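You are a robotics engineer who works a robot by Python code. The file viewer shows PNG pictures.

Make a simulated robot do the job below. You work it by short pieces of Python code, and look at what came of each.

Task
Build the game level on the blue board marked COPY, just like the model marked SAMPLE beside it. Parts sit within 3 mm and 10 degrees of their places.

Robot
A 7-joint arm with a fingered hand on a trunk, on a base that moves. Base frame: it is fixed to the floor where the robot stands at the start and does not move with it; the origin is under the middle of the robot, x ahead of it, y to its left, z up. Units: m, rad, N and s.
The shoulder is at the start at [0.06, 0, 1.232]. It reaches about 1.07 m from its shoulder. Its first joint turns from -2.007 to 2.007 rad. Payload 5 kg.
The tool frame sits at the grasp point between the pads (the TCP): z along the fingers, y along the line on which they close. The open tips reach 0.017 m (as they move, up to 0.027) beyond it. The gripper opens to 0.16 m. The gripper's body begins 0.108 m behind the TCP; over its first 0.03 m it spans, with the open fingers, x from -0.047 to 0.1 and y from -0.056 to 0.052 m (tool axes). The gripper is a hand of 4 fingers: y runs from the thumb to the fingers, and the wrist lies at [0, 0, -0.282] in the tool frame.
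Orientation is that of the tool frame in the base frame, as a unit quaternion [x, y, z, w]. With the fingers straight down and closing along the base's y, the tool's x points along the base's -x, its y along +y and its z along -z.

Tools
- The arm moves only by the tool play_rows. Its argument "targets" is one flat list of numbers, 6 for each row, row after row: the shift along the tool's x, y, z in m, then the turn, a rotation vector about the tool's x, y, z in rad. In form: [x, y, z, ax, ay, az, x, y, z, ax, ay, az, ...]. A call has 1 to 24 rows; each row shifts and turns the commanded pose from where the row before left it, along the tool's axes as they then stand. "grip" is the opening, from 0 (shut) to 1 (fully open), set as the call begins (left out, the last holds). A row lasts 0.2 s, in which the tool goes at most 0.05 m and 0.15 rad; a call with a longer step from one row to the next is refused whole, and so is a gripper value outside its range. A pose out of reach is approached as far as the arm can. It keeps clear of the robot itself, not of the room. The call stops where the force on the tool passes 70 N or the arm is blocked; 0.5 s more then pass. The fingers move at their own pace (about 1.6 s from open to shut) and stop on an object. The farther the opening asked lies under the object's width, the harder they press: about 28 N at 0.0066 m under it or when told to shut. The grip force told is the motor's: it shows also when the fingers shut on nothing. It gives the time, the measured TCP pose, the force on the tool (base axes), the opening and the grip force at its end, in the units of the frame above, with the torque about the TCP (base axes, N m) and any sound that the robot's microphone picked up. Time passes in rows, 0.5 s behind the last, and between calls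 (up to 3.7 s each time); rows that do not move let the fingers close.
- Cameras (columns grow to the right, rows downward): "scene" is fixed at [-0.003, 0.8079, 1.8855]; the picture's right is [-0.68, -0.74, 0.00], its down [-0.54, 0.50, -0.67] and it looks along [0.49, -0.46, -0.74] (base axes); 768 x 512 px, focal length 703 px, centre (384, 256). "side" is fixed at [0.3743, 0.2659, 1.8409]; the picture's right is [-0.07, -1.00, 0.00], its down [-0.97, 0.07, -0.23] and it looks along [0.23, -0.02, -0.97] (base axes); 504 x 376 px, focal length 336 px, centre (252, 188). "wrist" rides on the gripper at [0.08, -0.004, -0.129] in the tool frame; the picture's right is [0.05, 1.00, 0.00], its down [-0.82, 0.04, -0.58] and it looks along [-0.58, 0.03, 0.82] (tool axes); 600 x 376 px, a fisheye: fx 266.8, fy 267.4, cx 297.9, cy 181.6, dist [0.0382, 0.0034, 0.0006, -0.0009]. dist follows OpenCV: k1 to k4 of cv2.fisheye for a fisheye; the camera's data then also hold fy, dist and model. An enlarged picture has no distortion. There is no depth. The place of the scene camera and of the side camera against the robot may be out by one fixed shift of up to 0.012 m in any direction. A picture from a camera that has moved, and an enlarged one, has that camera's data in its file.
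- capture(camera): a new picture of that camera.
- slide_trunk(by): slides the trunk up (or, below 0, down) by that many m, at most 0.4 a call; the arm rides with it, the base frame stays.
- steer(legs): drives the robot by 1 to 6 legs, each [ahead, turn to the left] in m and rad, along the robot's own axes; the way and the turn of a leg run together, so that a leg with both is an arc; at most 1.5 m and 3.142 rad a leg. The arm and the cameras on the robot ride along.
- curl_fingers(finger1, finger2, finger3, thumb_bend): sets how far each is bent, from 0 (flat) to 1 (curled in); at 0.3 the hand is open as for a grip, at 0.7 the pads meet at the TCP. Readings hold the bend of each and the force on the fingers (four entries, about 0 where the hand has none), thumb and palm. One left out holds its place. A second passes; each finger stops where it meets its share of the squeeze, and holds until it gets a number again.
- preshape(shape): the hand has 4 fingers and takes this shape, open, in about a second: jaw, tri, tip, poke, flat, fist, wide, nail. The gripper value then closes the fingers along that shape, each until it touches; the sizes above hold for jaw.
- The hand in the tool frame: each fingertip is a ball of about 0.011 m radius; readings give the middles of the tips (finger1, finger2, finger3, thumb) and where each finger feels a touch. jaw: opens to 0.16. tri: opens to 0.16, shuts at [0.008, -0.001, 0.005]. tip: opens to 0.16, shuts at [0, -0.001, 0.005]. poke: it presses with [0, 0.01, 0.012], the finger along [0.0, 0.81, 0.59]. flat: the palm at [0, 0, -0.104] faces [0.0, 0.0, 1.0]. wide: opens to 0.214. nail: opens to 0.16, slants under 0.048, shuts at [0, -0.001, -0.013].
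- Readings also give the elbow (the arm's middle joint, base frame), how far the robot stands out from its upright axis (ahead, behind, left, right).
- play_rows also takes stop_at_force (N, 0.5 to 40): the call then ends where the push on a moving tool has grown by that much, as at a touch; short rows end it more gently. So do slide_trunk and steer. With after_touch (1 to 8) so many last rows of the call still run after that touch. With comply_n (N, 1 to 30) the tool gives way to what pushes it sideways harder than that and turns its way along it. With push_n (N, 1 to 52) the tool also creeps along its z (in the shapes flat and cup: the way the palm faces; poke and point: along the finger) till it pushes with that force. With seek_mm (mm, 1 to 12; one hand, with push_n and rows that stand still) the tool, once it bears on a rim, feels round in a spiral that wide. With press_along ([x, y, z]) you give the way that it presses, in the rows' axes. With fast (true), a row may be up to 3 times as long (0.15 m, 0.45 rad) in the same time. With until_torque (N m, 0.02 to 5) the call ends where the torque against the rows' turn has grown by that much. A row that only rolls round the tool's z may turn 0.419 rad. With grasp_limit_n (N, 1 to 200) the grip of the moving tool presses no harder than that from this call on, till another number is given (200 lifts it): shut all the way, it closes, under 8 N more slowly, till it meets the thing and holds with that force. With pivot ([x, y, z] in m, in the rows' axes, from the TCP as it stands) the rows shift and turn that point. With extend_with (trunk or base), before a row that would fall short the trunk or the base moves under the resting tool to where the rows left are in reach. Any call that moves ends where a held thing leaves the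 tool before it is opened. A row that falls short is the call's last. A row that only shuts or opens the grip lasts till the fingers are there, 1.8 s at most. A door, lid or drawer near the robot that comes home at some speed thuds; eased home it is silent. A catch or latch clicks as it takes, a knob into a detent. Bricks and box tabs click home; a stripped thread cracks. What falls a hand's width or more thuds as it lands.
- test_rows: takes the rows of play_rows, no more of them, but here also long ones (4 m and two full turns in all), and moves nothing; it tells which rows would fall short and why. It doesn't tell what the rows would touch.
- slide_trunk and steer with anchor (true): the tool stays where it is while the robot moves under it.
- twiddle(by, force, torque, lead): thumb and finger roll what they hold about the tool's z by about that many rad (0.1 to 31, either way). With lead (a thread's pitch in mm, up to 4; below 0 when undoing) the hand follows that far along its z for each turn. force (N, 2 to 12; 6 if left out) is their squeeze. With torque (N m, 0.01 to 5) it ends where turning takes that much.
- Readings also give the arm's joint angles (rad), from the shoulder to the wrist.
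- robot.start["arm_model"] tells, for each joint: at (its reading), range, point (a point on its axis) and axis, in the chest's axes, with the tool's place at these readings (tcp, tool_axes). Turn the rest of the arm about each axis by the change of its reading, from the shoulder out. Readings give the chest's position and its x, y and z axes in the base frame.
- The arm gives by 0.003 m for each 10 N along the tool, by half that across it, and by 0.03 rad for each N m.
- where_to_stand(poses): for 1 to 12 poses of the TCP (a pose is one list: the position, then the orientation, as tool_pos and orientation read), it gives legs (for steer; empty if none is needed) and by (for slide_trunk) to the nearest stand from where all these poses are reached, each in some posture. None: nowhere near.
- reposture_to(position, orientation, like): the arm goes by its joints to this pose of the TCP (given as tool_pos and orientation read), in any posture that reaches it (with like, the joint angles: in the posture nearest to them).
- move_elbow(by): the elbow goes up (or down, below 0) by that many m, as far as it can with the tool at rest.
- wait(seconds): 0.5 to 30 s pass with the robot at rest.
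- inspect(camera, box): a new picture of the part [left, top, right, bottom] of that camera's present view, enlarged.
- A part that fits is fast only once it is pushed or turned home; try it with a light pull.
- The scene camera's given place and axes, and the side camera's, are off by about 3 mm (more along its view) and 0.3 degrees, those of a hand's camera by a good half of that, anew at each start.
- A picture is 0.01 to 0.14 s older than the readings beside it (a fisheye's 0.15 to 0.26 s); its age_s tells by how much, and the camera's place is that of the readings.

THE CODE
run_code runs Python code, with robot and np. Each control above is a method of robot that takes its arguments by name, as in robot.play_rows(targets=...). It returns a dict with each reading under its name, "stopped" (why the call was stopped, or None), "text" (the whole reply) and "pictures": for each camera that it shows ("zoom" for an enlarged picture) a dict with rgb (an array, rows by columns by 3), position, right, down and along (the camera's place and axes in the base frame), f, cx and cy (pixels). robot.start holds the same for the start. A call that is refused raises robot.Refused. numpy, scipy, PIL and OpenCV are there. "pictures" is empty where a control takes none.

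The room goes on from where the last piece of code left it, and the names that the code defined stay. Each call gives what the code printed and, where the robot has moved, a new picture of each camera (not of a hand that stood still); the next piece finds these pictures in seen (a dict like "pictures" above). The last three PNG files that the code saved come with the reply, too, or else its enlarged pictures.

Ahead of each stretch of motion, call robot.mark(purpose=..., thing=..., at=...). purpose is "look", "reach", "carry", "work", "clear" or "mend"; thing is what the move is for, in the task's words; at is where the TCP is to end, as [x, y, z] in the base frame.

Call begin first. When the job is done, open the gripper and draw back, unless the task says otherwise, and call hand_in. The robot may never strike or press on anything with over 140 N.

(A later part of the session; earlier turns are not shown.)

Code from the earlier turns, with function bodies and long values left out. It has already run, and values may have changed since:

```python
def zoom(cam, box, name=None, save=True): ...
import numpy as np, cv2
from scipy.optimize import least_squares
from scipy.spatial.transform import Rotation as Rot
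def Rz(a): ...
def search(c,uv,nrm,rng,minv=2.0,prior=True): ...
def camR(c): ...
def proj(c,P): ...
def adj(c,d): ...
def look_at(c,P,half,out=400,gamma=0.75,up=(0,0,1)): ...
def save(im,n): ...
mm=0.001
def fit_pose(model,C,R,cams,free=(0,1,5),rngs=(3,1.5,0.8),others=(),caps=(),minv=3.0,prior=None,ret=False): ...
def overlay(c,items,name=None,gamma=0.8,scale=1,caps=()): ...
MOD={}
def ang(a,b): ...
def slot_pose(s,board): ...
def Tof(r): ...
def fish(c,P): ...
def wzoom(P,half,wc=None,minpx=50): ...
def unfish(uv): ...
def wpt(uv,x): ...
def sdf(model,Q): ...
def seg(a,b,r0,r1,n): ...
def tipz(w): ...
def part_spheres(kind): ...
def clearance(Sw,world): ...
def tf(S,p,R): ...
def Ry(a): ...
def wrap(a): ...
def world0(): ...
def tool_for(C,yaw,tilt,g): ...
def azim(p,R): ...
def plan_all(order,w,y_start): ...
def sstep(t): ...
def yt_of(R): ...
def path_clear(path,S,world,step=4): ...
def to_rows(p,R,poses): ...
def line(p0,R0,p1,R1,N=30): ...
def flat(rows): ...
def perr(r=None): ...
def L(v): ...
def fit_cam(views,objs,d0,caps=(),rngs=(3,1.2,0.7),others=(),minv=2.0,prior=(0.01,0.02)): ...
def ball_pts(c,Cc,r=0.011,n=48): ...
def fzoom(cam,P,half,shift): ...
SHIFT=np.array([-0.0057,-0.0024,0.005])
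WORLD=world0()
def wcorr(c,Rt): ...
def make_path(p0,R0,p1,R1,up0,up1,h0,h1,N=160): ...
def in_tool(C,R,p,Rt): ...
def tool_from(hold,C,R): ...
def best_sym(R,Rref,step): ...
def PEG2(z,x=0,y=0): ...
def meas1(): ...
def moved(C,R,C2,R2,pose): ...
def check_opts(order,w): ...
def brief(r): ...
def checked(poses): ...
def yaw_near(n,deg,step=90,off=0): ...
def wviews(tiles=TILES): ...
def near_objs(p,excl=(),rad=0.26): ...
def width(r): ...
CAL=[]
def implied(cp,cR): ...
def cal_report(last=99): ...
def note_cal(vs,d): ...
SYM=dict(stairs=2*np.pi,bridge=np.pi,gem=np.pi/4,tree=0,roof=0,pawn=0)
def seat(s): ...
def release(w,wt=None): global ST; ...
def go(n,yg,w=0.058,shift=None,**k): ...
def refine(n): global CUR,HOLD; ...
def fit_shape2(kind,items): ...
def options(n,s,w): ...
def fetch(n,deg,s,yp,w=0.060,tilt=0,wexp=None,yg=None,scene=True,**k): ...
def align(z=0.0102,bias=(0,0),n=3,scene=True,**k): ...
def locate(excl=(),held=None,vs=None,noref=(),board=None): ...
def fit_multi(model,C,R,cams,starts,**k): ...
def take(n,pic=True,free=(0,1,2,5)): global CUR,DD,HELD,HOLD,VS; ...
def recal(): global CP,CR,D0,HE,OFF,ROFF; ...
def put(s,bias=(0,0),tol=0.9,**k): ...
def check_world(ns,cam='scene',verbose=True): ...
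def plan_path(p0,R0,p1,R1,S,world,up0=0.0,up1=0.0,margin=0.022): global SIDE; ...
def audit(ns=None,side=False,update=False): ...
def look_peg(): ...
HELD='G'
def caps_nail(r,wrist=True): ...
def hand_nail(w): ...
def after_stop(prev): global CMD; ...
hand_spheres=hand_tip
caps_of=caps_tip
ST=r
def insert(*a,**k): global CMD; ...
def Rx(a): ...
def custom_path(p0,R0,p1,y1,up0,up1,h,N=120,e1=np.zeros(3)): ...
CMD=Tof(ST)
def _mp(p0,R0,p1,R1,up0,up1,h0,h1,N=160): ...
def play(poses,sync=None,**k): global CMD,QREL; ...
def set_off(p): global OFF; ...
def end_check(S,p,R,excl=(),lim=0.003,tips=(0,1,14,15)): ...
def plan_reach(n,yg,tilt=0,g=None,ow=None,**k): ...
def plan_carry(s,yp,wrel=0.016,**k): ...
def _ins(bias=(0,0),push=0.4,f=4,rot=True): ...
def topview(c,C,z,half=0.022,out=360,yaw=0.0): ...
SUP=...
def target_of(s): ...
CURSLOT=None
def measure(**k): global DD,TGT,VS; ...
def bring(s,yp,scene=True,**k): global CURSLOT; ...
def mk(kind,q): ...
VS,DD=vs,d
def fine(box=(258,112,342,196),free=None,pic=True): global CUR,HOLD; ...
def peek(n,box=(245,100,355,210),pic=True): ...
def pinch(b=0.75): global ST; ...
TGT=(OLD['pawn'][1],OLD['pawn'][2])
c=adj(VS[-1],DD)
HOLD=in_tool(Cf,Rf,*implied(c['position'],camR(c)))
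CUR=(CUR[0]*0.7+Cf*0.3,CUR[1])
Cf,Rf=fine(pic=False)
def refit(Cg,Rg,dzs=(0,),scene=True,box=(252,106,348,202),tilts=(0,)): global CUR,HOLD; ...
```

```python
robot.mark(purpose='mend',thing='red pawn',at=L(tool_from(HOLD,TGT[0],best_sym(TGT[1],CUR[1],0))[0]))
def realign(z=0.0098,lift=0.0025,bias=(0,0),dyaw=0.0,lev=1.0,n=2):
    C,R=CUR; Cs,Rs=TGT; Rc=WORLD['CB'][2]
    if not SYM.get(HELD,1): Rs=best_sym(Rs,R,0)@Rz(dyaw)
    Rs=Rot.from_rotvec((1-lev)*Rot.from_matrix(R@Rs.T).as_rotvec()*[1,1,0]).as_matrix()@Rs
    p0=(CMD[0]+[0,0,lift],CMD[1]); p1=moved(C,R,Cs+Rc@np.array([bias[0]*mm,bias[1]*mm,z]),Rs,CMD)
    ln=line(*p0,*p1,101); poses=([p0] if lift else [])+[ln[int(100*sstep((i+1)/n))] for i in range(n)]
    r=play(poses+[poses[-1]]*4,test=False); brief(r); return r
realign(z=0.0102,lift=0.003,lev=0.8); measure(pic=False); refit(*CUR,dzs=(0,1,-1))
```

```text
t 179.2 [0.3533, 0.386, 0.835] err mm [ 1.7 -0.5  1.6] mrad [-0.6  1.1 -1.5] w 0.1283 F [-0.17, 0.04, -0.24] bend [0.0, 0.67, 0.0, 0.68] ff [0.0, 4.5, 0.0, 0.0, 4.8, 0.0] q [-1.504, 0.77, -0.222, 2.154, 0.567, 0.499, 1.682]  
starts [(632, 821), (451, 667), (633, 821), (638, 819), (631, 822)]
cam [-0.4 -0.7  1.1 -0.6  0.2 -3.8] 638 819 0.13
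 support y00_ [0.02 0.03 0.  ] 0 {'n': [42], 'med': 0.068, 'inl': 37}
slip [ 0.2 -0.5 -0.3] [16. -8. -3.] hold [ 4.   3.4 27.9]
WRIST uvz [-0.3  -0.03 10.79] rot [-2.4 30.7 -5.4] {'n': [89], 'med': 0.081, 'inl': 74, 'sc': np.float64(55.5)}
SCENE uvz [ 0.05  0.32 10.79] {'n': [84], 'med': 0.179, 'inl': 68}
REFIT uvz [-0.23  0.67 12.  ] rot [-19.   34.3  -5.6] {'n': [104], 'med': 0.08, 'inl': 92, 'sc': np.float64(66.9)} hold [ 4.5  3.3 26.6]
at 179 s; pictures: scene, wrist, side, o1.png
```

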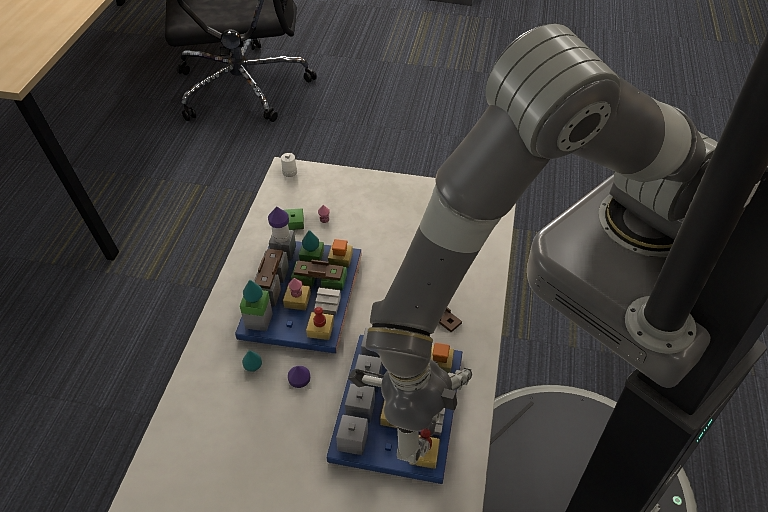

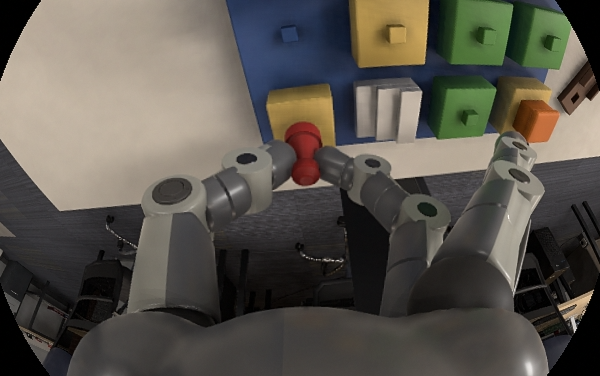

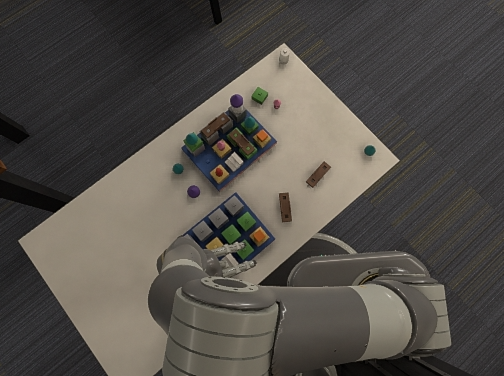

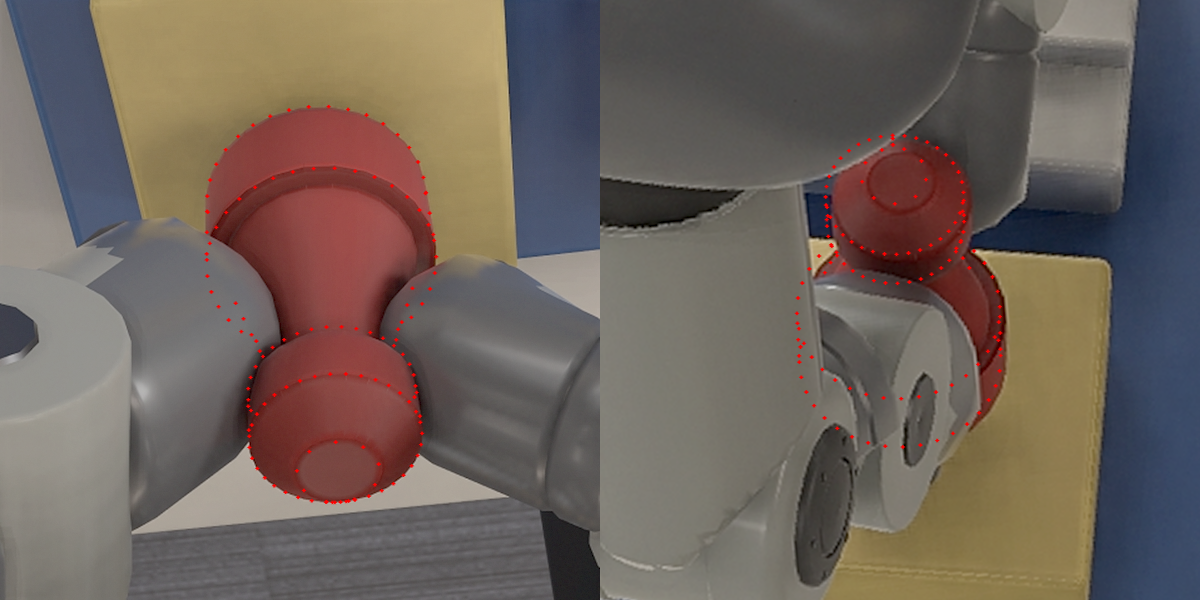

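```python
def joint(pic=True,box=(252,106,348,202),side=False):
    "held part in wrist + fixed views, each tied to the part beneath"
    global CUR,HOLD
    z=wcorr(zoom('wrist',list(box)),Tof(ST)[1]); c=adj(z,DD); pi,Ri=implied(c['position'],camR(c)); Rc=WORLD['CB'][2]
    caps=[(a+DD[:3],b-0.002) for a,b in caps_of(ST)]; cs=caps_of(ST,False); cs=[(a,b-0.001) for a,b in cs[:28]+cs[45:]]
    cams=[c]; held=(MOD[HELD],*CUR)
    for cam in ['scene']+(['side'] if side else []):
        zs=fzoom(cam,CUR[0]+[0,0,0.0],0.05,SHIFT); ob=near_objs(CUR[0],[],0.10); su=SUP.get(CURSLOT,[])
        ds,i1=fit_cam([zs],[ob[n] for n in su] or list(ob.values()),np.zeros(6),cs,rngs=(1.2,0.7),others=[held]+[o for n,o in ob.items() if n not in su],minv=1.5,prior=(0.0005,0.00001))
        print(' ',cam,(ds[:3]*1000).round(2),i1['inl'],i1['n']); cams.append(adj(zs,ds))
    free=range(6) if SYM.get(HELD,1) and HELD!='gem' else range(5); al=CUR[0]-c['position']; al/=np.linalg.norm(al)
    (C,R,info),sc=fit_multi(MOD[HELD],*CUR,cams,[al*a*mm for a in(0,1,-1,2,-2)],free=free,caps=caps+cs[28:],others=list(near_objs(CUR[0],[],0.1).values()),rngs=(1.2,0.7,0.5),minv=1.5)
    print('JOINT uvz',((C-TGT[0])@Rc*1000).round(2),'rot',(Rot.from_matrix(R@TGT[1].T).as_rotvec()@Rc*1000).round(1),info,sc,'hold',(in_tool(C,R,pi,Ri)[0]*1000).round(1))
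    CUR=(C,R); HOLD=in_tool(C,R,pi,Ri)
    if pic: save(np.hstack([overlay(c,[(MOD[HELD],C,R)],gamma=0.6,scale=0.8)]+[overlay(look_at(k_,C+[0,0,0.015],0.035,480,1.0),[(MOD[HELD],C,R)]+[WORLD[n] for n in SUP.get(CURSLOT,[])],gamma=0.7) for k_ in cams[1:]]),'o1.png')
joint()
```

```text
scene [ 1.13  0.4  -0.07] 45 58
JOINT uvz [-0.23  1.01 12.27] rot [-17.6  33.8  -5.6] {'n': [104, 82], 'med': 0.133, 'inl': 150, 'sc': np.float64(97.2)} [np.float64(94.8), np.float64(94.1), np.float64(94.5), np.float64(80.6), np.float64(97.2)] hold [ 4.8  3.2 26.3]
at 179 s; pictures: o1.png
```

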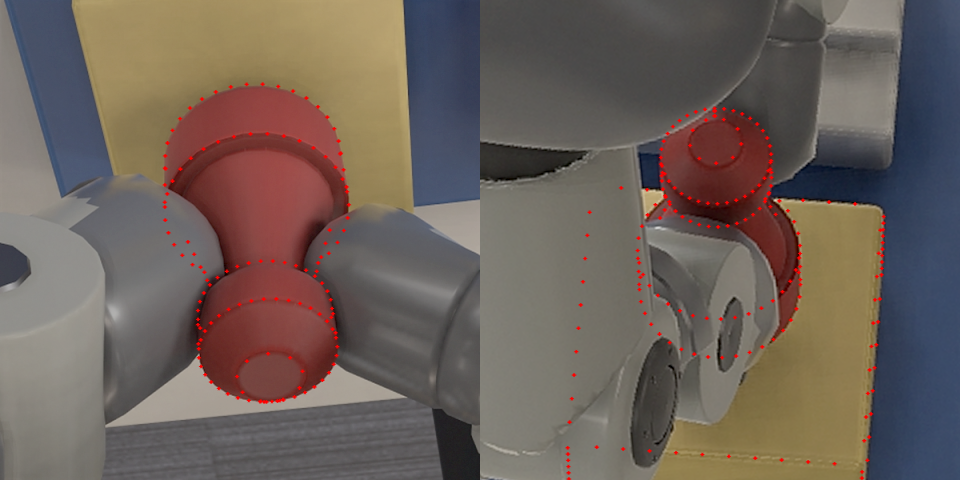

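```python
def soft(hs=(10,9,8,7,6,4.5,2.5,0.8,-0.4),f=1.8,bias=(0,0),rot=False):
    global CMD
    C,R=CUR; Cs,Rs=TGT; Rc=WORLD['CB'][2]; e=np.array(ST['tool_pos'])-CMD[0]; h=(C-Cs)[2]*1000
    if not SYM.get(HELD,1): Rs=best_sym(Rs,R,0)
    poses=[moved(C,R,Cs+Rc@np.array([bias[0],bias[1],z])*mm,Rs if rot else R,CMD) for z in hs if z<h+0.5]
    z0=ST['tool_pos'][2]; r=play(poses+[poses[-1]]*2,test=False,stop_at_force=f)
    if r['stopped']: CMD=(np.r_[poses[-1][0][:2],r['tool_pos'][2]-e[2]],poses[-1][1])
    brief(r); print('went down %.1f of %.1f'%((z0-r['tool_pos'][2])*1000,h),r['fingertips'][1],r['fingertips'][3]); return r
def remeasure(dzs=(0,1.5,3,5),**k):
    global VS,DD
    p,Rt=Tof(ST); held=(MOD[HELD],p+Rt@HOLD[0],Rt@HOLD[1]); VS,DD,info=locate(held=held); print('cam',(DD*1000).round(1),info['inl'],info['n'])
    c=adj(VS[-1],DD); pi,Ri=implied(c['position'],camR(c)); refit(pi+Ri@HOLD[0],Ri@HOLD[1],dzs=dzs,scene=False,tilts=(0,0.05,-0.05)); joint(**k)
soft(bias=(0.05,0.1)); remeasure()
```

```text
STOPPED stopped in row 5: the force on the tool changed by as much as was asked; the commanded pose now lies on the row's line, as far along as the tool got
t 180.8 [0.3513, 0.3851, 0.83] err mm [ 0.3 -0.6  1.6] mrad [-0.6  1.1 -1.5] w 0.1283 F [0.1, 0.1, 1.3] bend [0.0, 0.67, 0.0, 0.68] ff [0.0, 4.8, 0.1, 0.0, 4.8, 0.1] q [-1.497, 0.78, -0.213, 2.152, 0.578, 0.487, 1.679] stopped in row 5: the force on the tool changed by as much as was asked; the commanded pose now lies on the row's line, as far along as the tool got 
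went down 5.0 of 12.3 [0.0001, 0.0185, 0.0013] [-0.0003, -0.0118, 0.0007]
starts [(621, 813), (623, 813), (631, 824), (626, 812), (626, 814)]
cam [-0.6  0.1  0.3 -0.4 -4.6 -2.3] 631 824
REFIT uvz [ 0.34 -1.36  6.05] rot [-7.5 31.8 -5. ] {'n': [102], 'med': 0.087, 'inl': 87, 'sc': np.float64(64.1)} hold [ 3.9  3.4 27.7]
  scene [ 1.16  0.41 -0.07] 43 56
JOINT uvz [ 0.34 -0.12  7.76] rot [-21.8  34.8  -5.2] {'n': [104, 72], 'med': 0.118, 'inl': 145, 'sc': np.float64(92.5)} [np.float64(70.9), np.float64(75.3), np.float64(92.5), np.float64(68.8), np.float64(92.3)] hold [ 4.8  3.2 25.8]
at 181 s; pictures: scene, wrist, side, o1.png
```

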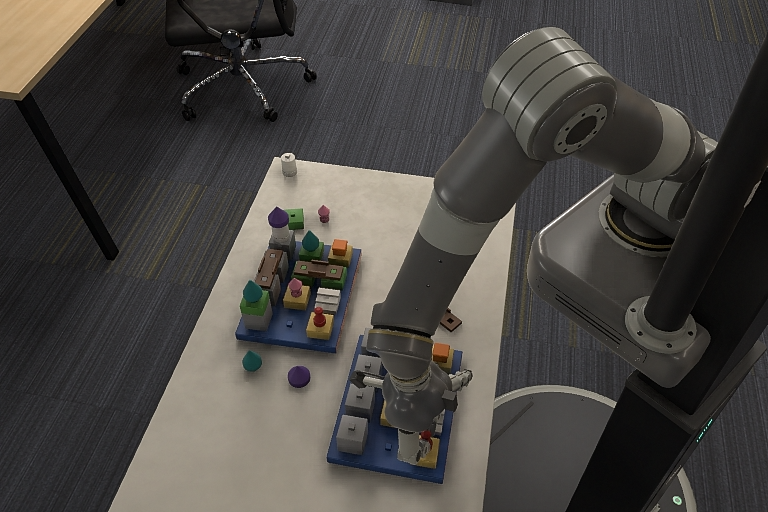

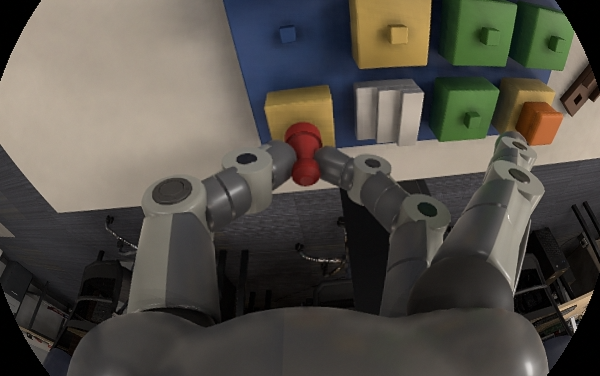

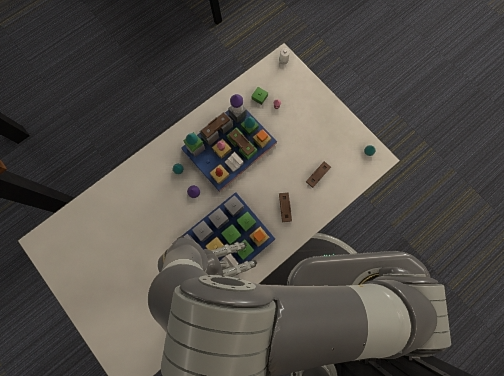

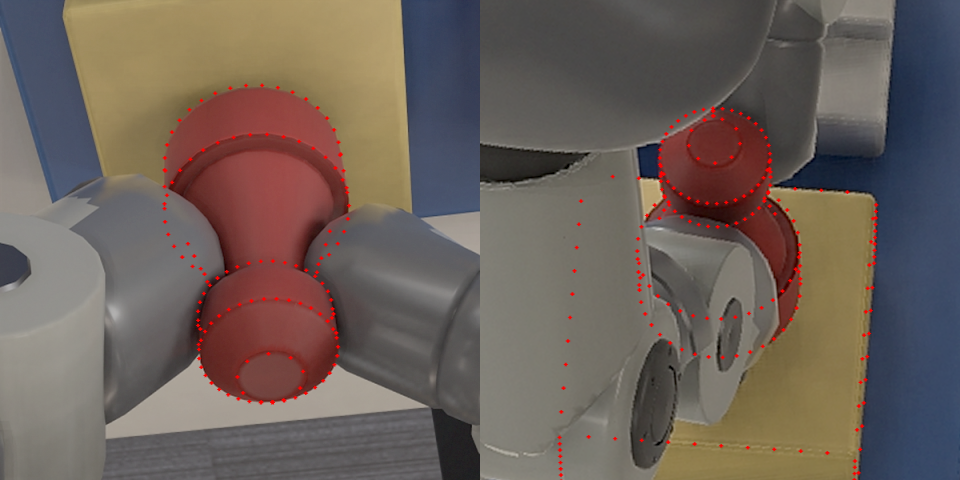

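```python
zz=[zoom('wrist',[270,112,338,180])['rgb'].astype(np.float32) for i in range(6)]
im=np.mean(zz,0); g=im[...,0]
def enh(g,s=6,k=14): return np.clip(128+k*(cv2.GaussianBlur(g,(0,0),0.9)-cv2.GaussianBlur(g,(0,0),s)),0,255).astype(np.uint8)
a=(255*(im/255)**0.6).astype(np.uint8); b=np.dstack([enh(g)]*3)
save(cv2.resize(np.hstack([a[20:400,60:520],b[20:400,60:520]]),None,fx=2,fy=2,interpolation=cv2.INTER_CUBIC),'o1.png')
```

```text
at 181 s; pictures: o1.png
```

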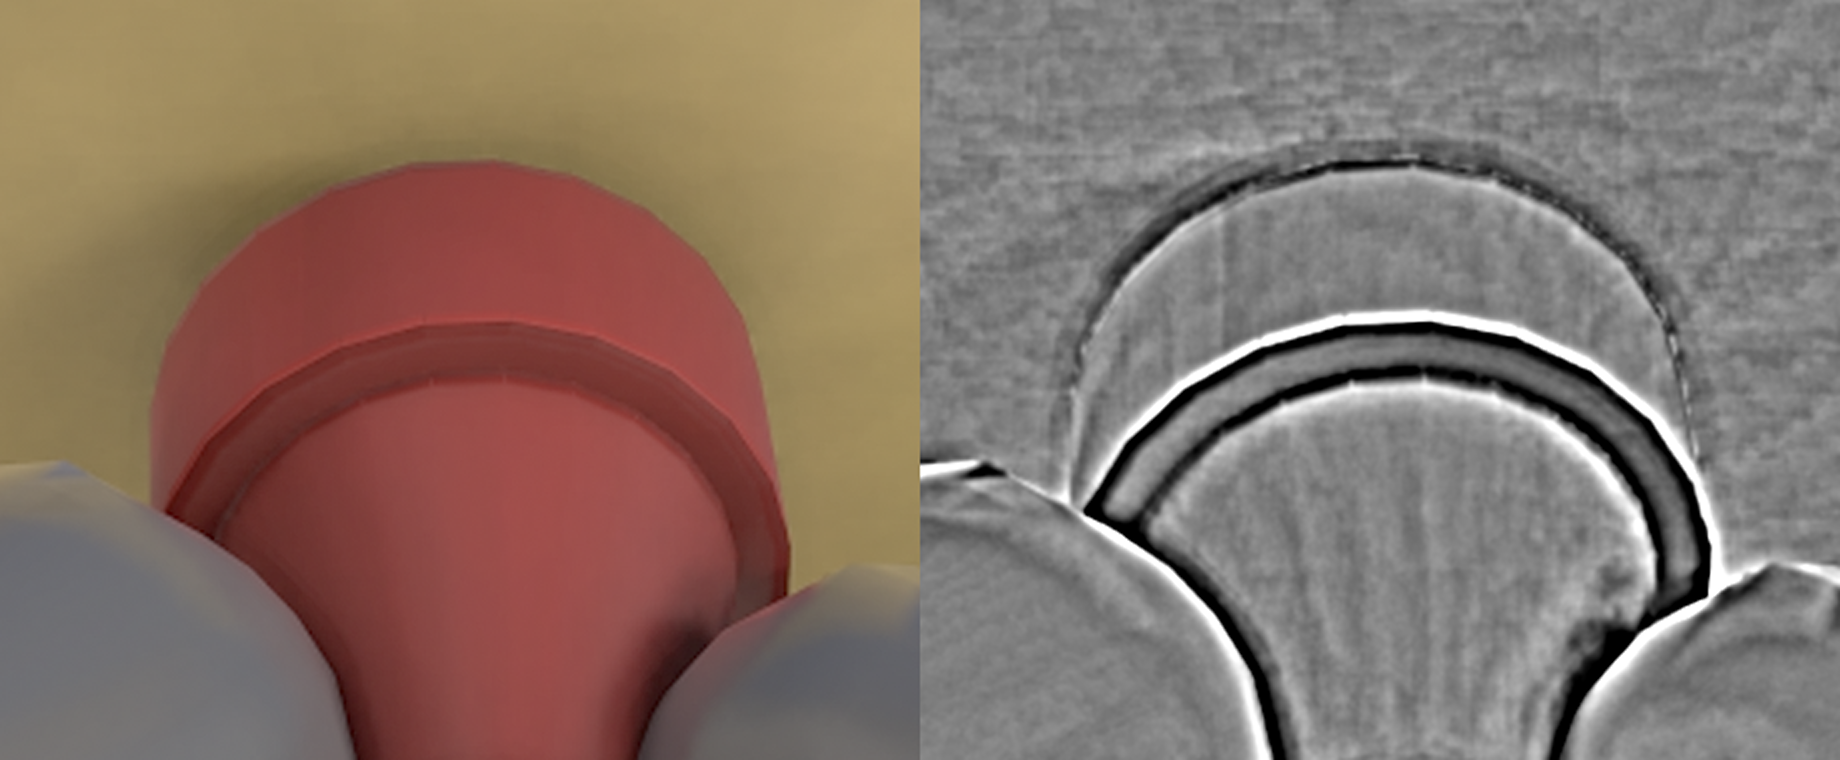

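```python
def avgz(cam,P,half=0.02,n=10):
    zs=[fzoom(cam,P,half,SHIFT) for i in range(n)]; z=dict(zs[0]); z['f32']=np.mean([k_['rgb'].astype(np.float32) for k_ in zs],0); print(np.std(zs[0]['rgb'].astype(float)-zs[1]['rgb']))
    return z
def unroll(z,C,R,r,z0,z1,a0=-180,a1=180,ppd=4,H=60):
    a=np.radians(np.arange(a0,a1,1/ppd)); h=np.linspace(z1,z0,H); Aa,Hh=np.meshgrid(a,h)
    P=np.c_[r*np.cos(Aa.ravel()),r*np.sin(Aa.ravel()),Hh.ravel()]@R.T+C; u=(proj(z,P)-0.5).astype(np.float32)
    im=cv2.remap(z['f32'],u[:,0].reshape(Aa.shape),u[:,1].reshape(Aa.shape),cv2.INTER_CUBIC)
    cp=(z['position']-C)@R; vis=np.cos(a-np.arctan2(cp[1],cp[0]))>0.15
    g=im.mean(2); e=128+25*(cv2.GaussianBlur(g,(0,0),sigmaX=1.5,sigmaY=5)-cv2.GaussianBlur(g,(0,0),sigmaX=14,sigmaY=5))*100/np.median(g[:,vis]); e=np.clip(e,0,255).astype(np.uint8); e[:,~vis]=0
    out=np.dstack([e]*3); out=np.vstack([out,np.zeros((8,out.shape[1],3),np.uint8)])
    for d_ in range(a0,a1,15): out[-8:,int((d_-a0)*ppd):int((d_-a0)*ppd)+2]=(255,0,0) if d_%90==0 else (255,255,0) if d_%45==0 else (0,120,255)
    return out
rows=[]
z=wcorr(zoom('wrist',[270,112,338,180]),Tof(ST)[1]); z=adj(z,DD); z['f32']=im
Rp=best_sym(CUR[1],WORLD['CB'][2],0); rows.append(unroll(z,CUR[0],Rp,0.0119,0.001,0.0105))
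for n,r_,z0,z1 in [('S_pawn',0.0119,0.001,0.0105),('S_gem',0.011,0.001,0.008),('S_tower',0.018,0.001,0.010),('S_roof',0.0209,0.001,0.010),('tower',0.018,0.001,0.010),('gem',0.011,0.001,0.010),('roof',0.0209,0.001,0.010)]:
    m,C,R=WORLD[n]; z=avgz('scene',C+[0,0,0.005],n=6); C2,_,info=fit_pose(m,C,R,[z],free=(0,1),rngs=(1.5,0.7)); rows.append(unroll(z,C2,R,r_,z0,z1))
save(np.vstack(rows),'o1.png')
```

```text
1.0986551794580062
1.0989457267007932
1.0976724418835804
1.0977239963693581
1.0980243792074147
1.0972001772912034
1.09842865132432
at 181 s; pictures: o1.png
```

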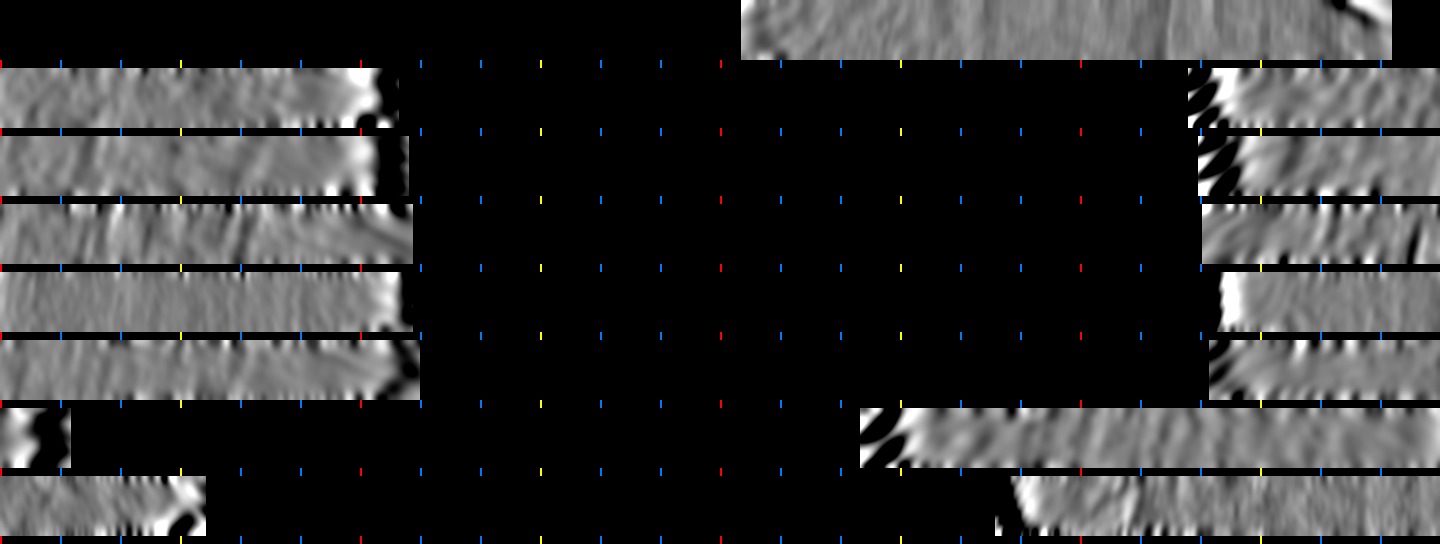

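```python
def phase(z,C,R,r,h,a0,a1,rng=4,Ns=(16,20,24,32)):
    a=np.radians(np.arange(a0,a1,0.75)); P=np.c_[r*np.cos(a),r*np.sin(a),np.full(len(a),h)]@R.T+C
    u=proj(z,P); u2=proj(z,np.c_[(r+1e-4)*np.cos(a),(r+1e-4)*np.sin(a),np.full(len(a),h)]@R.T+C); t=proj(z,P+np.c_[-np.sin(a),np.cos(a),0*a]@R.T*1e-4)-u; t/=np.linalg.norm(t,axis=1)[:,None]; n=np.c_[-t[:,1],t[:,0]]
    q,ok,b=search(z,u,n,rng,1.5); dr=((q-u)*n).sum(1)/((u2-u)*n).sum(1)*0.1
    out=[]
    for N in Ns:
        x=(a-a.mean()); M=np.c_[np.cos(N*a),np.sin(N*a),x**0,x,x**2,x**3,x**4][ok]; s=least_squares(lambda w_:M@w_-dr[ok],np.zeros(7),loss='soft_l1',f_scale=0.03).x
        # corners stick out: the fundamental peaks at the corner
        out.append((N,round(float(np.hypot(s[0],s[1])),3),round(float(np.degrees(np.arctan2(s[1],s[0]))/N%(360/N)),1)))
    return out
z=wcorr(zoom('wrist',[270,112,338,180]),Tof(ST)[1]); z=adj(z,DD); z['rgb']=im.astype(np.uint8)
print('held top',phase(z,CUR[0],Rp,0.0119,0.0117,25,140,6),'bottom',phase(z,CUR[0],Rp,0.0119,0.0,25,140,6))
for n,r_,h in [('S_pawn',0.0119,0.0),('S_roof',0.0209,0.0),('S_roof',0.0209,0.0112),('tower',0.0181,0),('S_t20',0.018,0.0108),('gem',0.011,0)]:
    m,C,R=WORLD[n]; z=avgz('scene',C+[0,0,0.005],n=4); z['rgb']=z['f32'].astype(np.uint8); C2,_,info=fit_pose(m,C,R,[z],free=(0,1),rngs=(1.5,0.7)); cp=(z['position']-C2)@R; az=np.degrees(np.arctan2(cp[1],cp[0]))
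    print(n,phase(z,C2,R,r_,h,az-65,az+65,3))
```

```text
held top [(16, 0.003, 6.7), (20, 0.012, 11.3), (24, 0.038, 0.8), (32, 0.007, 10.2)] bottom [(16, 0.011, 2.7), (20, 0.001, 10.3), (24, 0.037, 0.4), (32, 0.011, 9.4)]
1.0958756798539933
S_pawn [(16, 0.007, 2.8), (20, 0.007, 4.2), (24, 0.023, 14.8), (32, 0.001, 9.6)]
1.0966278172804602
S_roof [(16, 0.022, 17.8), (20, 0.021, 7.2), (24, 0.054, 0.7), (32, 0.007, 7.6)]
1.0977688684717268
S_roof [(16, 0.01, 20.7), (20, 0.012, 4.4), (24, 0.052, 14.9), (32, 0.012, 5.8)]
1.0986264604190583
tower [(16, 0.01, 1.7), (20, 0.056, 4.0), (24, 0.013, 11.8), (32, 0.03, 5.4)]
1.0954182258653073
S_t20 [(16, 0.021, 6.0), (20, 0.037, 2.1), (24, 0.053, 0.0), (32, 0.008, 2.6)]
1.098705085163863
gem [(16, 0.016, 5.8), (20, 0.013, 9.6), (24, 0.008, 13.4), (32, 0.003, 6.4)]
at 181 s; pictures: 685_zoom.png, 686_zoom.png, 687_zoom.png
```

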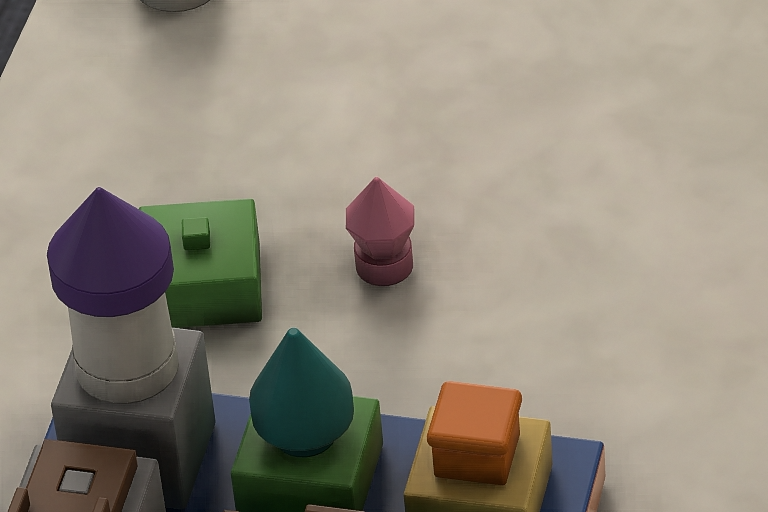

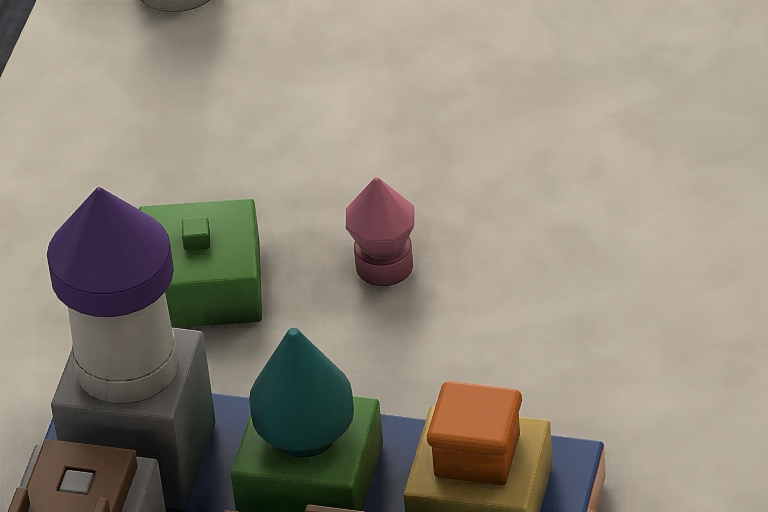

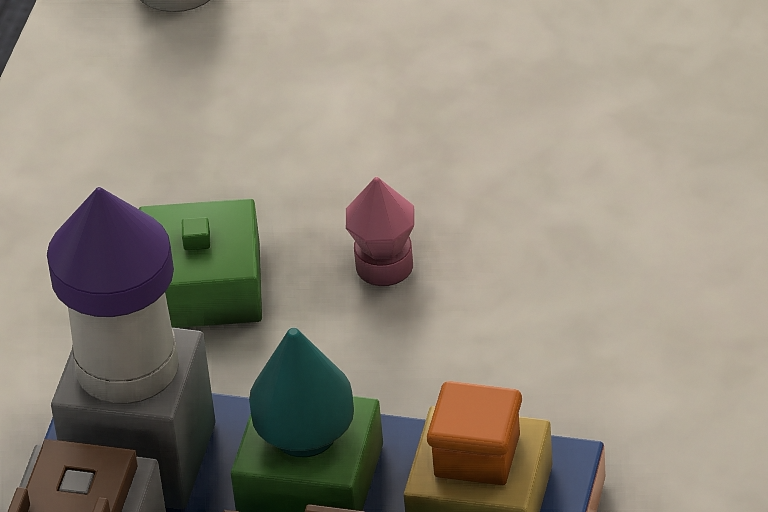

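```python
def feel(dyaw=0.0,rad=0.0007,push=1.5,center=(0,0),nrot=3,nd=6,tail=2):
    "turn the held part about its upright axis and wiggle it, under a light push"
    global CMD
    C,R=CUR; Rc=WORLD['CB'][2]; poses=[]; e=np.array(ST['tool_pos'])-CMD[0]; z0=ST['tool_pos'][2]; dc=Rc@np.array([center[0],center[1],0])*mm
    if dyaw:
        for i in range(nrot): s=(i+1)/nrot; poses.append(moved(C,R,C+dc*s,Rz(dyaw*s)@R,CMD))
    else: poses.append((CMD[0]+dc,CMD[1]))
    base=poses[-1]
    if rad: poses+=[(base[0]+Rc@np.array([np.cos(a),np.sin(a),0])*rad,base[1]) for a in np.pi/4+np.arange(nd)*2*np.pi/(nd-1)]
    poses+=[base]*tail
    r=play(poses,test=False,push_n=push,press_along=[float(a) for a in CMD[1].T@np.array([0,0,-1.])])
    dz=(z0-r['tool_pos'][2])*1000
    CMD=(np.r_[base[0][:2],r['tool_pos'][2]-e[2]],base[1]); brief(r); print('SANK %.1f'%dz,r['fingertips'][1],r['fingertips'][3]); return dz
robot.mark(purpose='work',thing='red pawn',at=L(np.array(ST['tool_pos'])-[0,0,0.008]))
dz=feel(0.0,center=(-0.2,0.1)); print(ST['text']); remeasure(dzs=(0,1.5,3))
```

```text
t 182.8 [0.3513, 0.3853, 0.8299] err mm [ 0.3 -0.7  1.6] mrad [-0.6  1.1 -1.5] w 0.1282 F [0.5, 0.3, 1.2] bend [0.0, 0.67, 0.0, 0.68] ff [0.1, 4.7, 0.0, 0.0, 4.9, 0.0] q [-1.497, 0.78, -0.215, 2.152, 0.578, 0.489, 1.679]  
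SANK 0.1 [0.0001, 0.0185, 0.0013] [-0.0003, -0.0118, 0.0007]
t: 182.8
tool_pos: [0.3513, 0.3853, 0.8299]
orientation: [0.973, 0.215, -0.077, 0.022]
contact_force: [0.5, 0.3, 1.2]
wrist_torque: [-0.01, 0.0, 0.02]
grip_width: 0.1282
gripper_force: 4.8
shape: fingers
bend: [0.0, 0.67, 0.0, 0.68]
finger forces: [0.1, 4.7, 0.0, 0.0, 4.9, 0.0]
fingertips: [[0.03, 0.1257, -0.0172], [0.0001, 0.0185, 0.0013], [-0.03, 0.1269, -0.017], [-0.0003, -0.0118, 0.0007]]
touch: [-, [0.001, 0.0109, 0.0026], -, [-0.001, -0.002, 0.0025]]
joint angles: [-1.497, 0.78, -0.215, 2.152, 0.578, 0.489, 1.679]
elbow: [0.3089, 0.2972, 1.4796]
joints allow a turn about the tool's z of: [1.571, -6.109]
trunk travel left (down, up): [-0.841, 0.149]
robot x, y, heading: [0.2168, 0.0005, 0.001]
stands out: [0.302, 0.302, 0.475, 0.345]
chest position: [0.2176, 0.0003, 1.2328]
chest axes: [[1.0, 0.0001, 0.0], [-0.0001, 1.0, -0.0002], [0.0, 0.0002, 1.0]]
starts [(631, 819), (635, 816), (632, 826), (636, 815)]
cam [-0.4 -0.1 -0.1 -0.9 -3.6 -2.6] 636 815
REFIT uvz [ 0.13 -0.21  7.47] rot [-21.8  44.   -5.5] {'n': [105], 'med': 0.074, 'inl': 96, 'sc': np.float64(70.8)} hold [ 4.6  3.1 25.8]
  scene [1.   0.03 0.01] 38 51
JOINT uvz [ 0.14 -0.15  7.43] rot [-17.1  43.   -5.4] {'n': [106, 70], 'med': 0.112, 'inl': 148, 'sc': np.float64(100.4)} [np.float64(99.8), np.float64(100.4), np.float64(100.2), np.float64(100.2), np.float64(98.6)] hold [ 4.6  3.1 25.8]
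at 183 s; pictures: scene, wrist, side, o1.png
```

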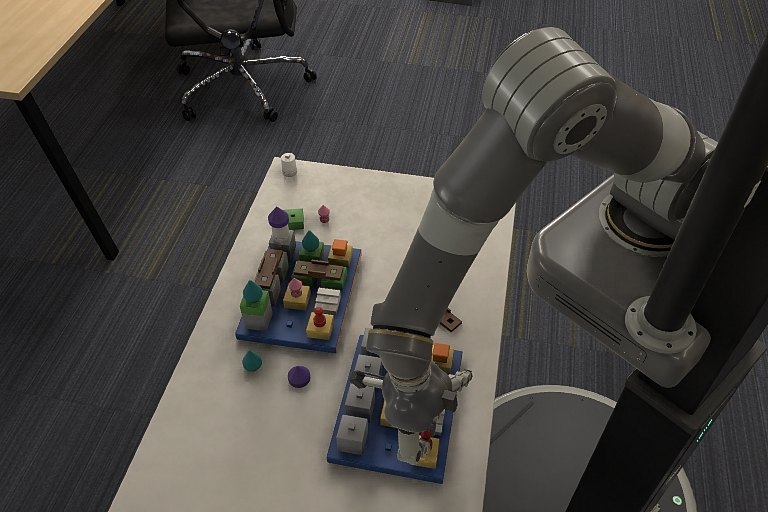

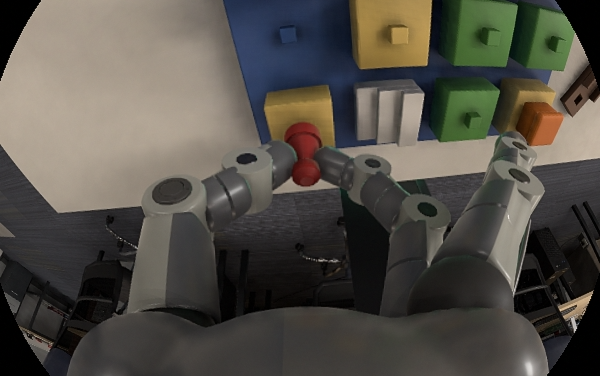

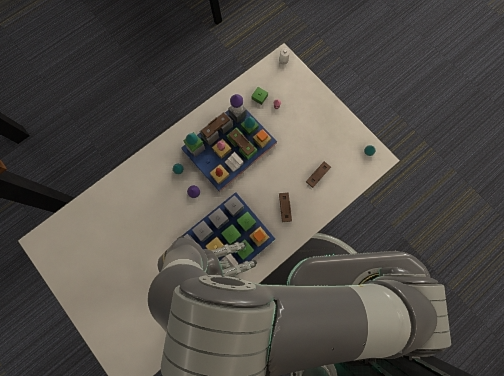

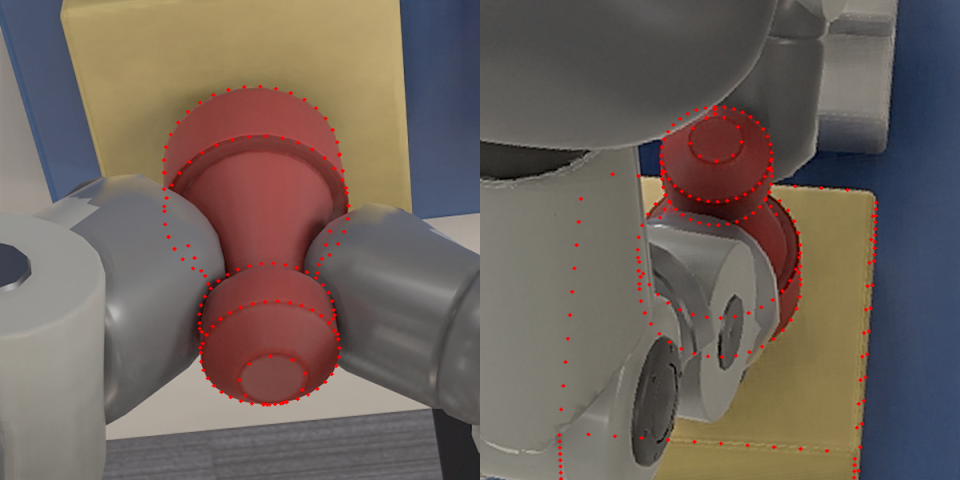

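```python
def feel(dyaw=0.0,rad=0.0005,push=1.5,center=(0,0),nrot=4,nd=0,tail=2,lev=0.0):
    "turn the held part about its upright axis under a light push"
    global CMD,CUR
    C,R=CUR; Rc=WORLD['CB'][2]; poses=[]; e=np.array(ST['tool_pos'])-CMD[0]; z0=ST['tool_pos'][2]; dc=Rc@np.array([center[0],center[1],0])*mm
    tv=np.cross(R[:,2],[0,0,1.])*lev
    for i in range(nrot):
        s=(i+1)/nrot; R2=Rz(dyaw*s)@Rot.from_rotvec(tv*s).as_matrix()@R; poses.append(moved(C,R,C+dc*s,R2,CMD))
    base=poses[-1]
    c=clearance(tf(hand_spheres(max(width(ST),0)+0.004)[0][2:],base[0]-[0,0,0.008],base[1])[np.r_[0:12,14:hand_spheres(0)[0].shape[0]-2]],WORLD); assert c[0]>0.002,c
    if nd: poses+=[(base[0]+Rc@np.array([np.cos(a),np.sin(a),0])*rad,base[1]) for a in np.pi/4+np.arange(nd)*2*np.pi/nd]
    poses+=[base]*tail; checked(poses)
    r=play(poses,test=False,push_n=push,press_along=[float(a) for a in CMD[1].T@np.array([0,0,-1.])])
    dz=(z0-r['tool_pos'][2])*1000; CUR=(C+dc,R2)
    CMD=(np.r_[base[0][:2],r['tool_pos'][2]-e[2]],base[1]); print('yaw %.0f SANK %.1f'%(np.degrees(yt_of(CMD[1])[0]),dz),perr(),r['contact_force'],r['wrist_torque'],r['fingertips'][1],r['fingertips'][3],r['stopped'] or ''); return dz
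dz=feel(np.radians(-15.6),center=(-0.1,0.1),lev=0.8); remeasure(dzs=(0,1.5,3))
```

```text
yaw -81 SANK 1.0 err mm [ 0.  -0.9  1.6] mrad [-6.4  2.4 -2.6] [0.1, 0.2, 0.2] [0.01, 0.01, -0.01] [0.0001, 0.0185, 0.0013] [-0.0003, -0.0118, 0.0007] 
starts [(565, 729), (562, 729), (518, 688), (536, 706), (565, 729)]
cam [ 1.1 -0.6  0.2 -2.8  1.4 -3. ] 565 729
REFIT uvz [ 0.11 -1.13  4.43] rot [   0.4   -2.7 -278.1] {'n': [102], 'med': 0.085, 'inl': 86, 'sc': np.float64(64.0)} hold [ 3.9  3.3 27.8]
  scene [ 0.95  0.14 -0.04] 48 62
JOINT uvz [ 0.22 -0.35  5.35] rot [  -6.    -3.1 -278.1] {'n': [103, 86], 'med': 0.166, 'inl': 152, 'sc': np.float64(85.1)} [np.float64(84.3), np.float64(77.2), np.float64(84.4), np.float64(73.8), np.float64(85.1)] hold [ 4.5  3.1 26.8]
at 184 s; pictures: scene, wrist, side, o1.png
```

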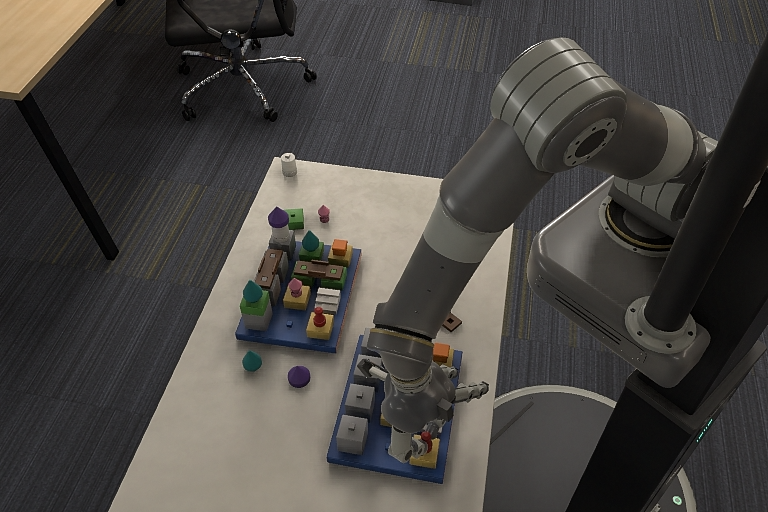

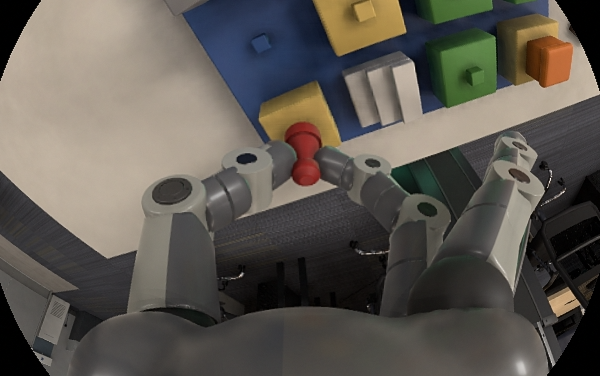

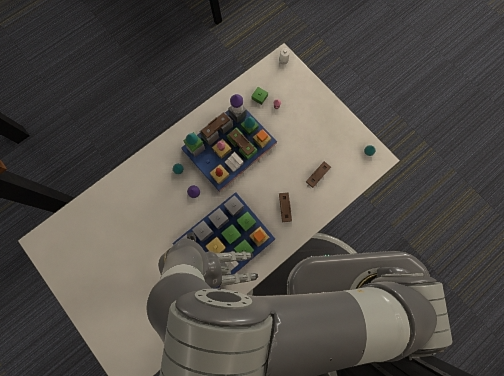

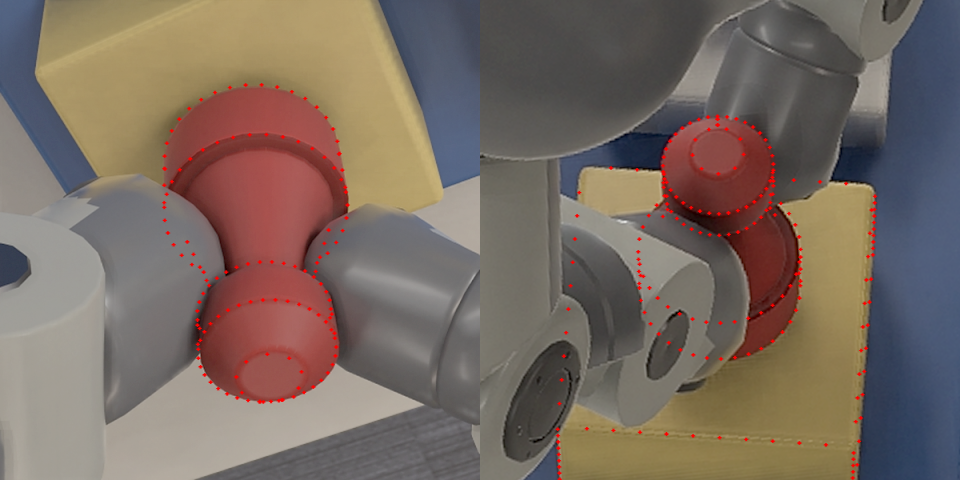

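```python
CUR=(np.r_[TGT[0][:2],CUR[0][2]+0.0006],CUR[1])
soft(hs=(4.5,3,1.5,0.3,-0.6),f=2.5); remeasure(dzs=(0,1.5,3,5))
```

```text
STOPPED stopped in row 6: the force on the tool changed by as much as was asked; the commanded pose now lies on the row's line, as far along as the tool got
t 186.0 [0.3512, 0.3871, 0.8219] err mm [0.  0.  1.6] mrad [-6.3  2.4 -0.6] w 0.1282 F [0.1, 0.3, 1.0] bend [0.0, 0.67, 0.0, 0.68] ff [0.1, 4.8, 0.0, 0.0, 4.7, 0.0] q [-1.546, 0.805, -0.262, 2.15, 0.689, 0.489, 1.859] stopped in row 6: the force on the tool changed by as much as was asked; the commanded pose now lies on the row's line, as far along as the tool got 
went down 7.0 of 6.0 [0.0001, 0.0185, 0.0013] [-0.0003, -0.0118, 0.0007]
cam [ 1.3  1.4  0.6 -3.8  1.  -2. ] 560 704
REFIT uvz [-0.06 -0.24  0.4 ] rot [ -12.4    2.3 -278.2] {'n': [93], 'med': 0.08, 'inl': 87, 'sc': np.float64(63.2)} hold [ 4.6  3.2 26.1]
  scene [ 1.31  0.26 -0.08] 46 57
JOINT uvz [0.   0.   0.42] rot [  -5.4   -1.  -278.2] {'n': [97, 79], 'med': 0.131, 'inl': 141, 'sc': np.float64(88.6)} [np.float64(88.6), np.float64(88.3), np.float64(88.4), np.float64(87.6), np.float64(87.6)] hold [ 4.9  3.2 26. ]
at 186 s; pictures: scene, wrist, side, o1.png
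```

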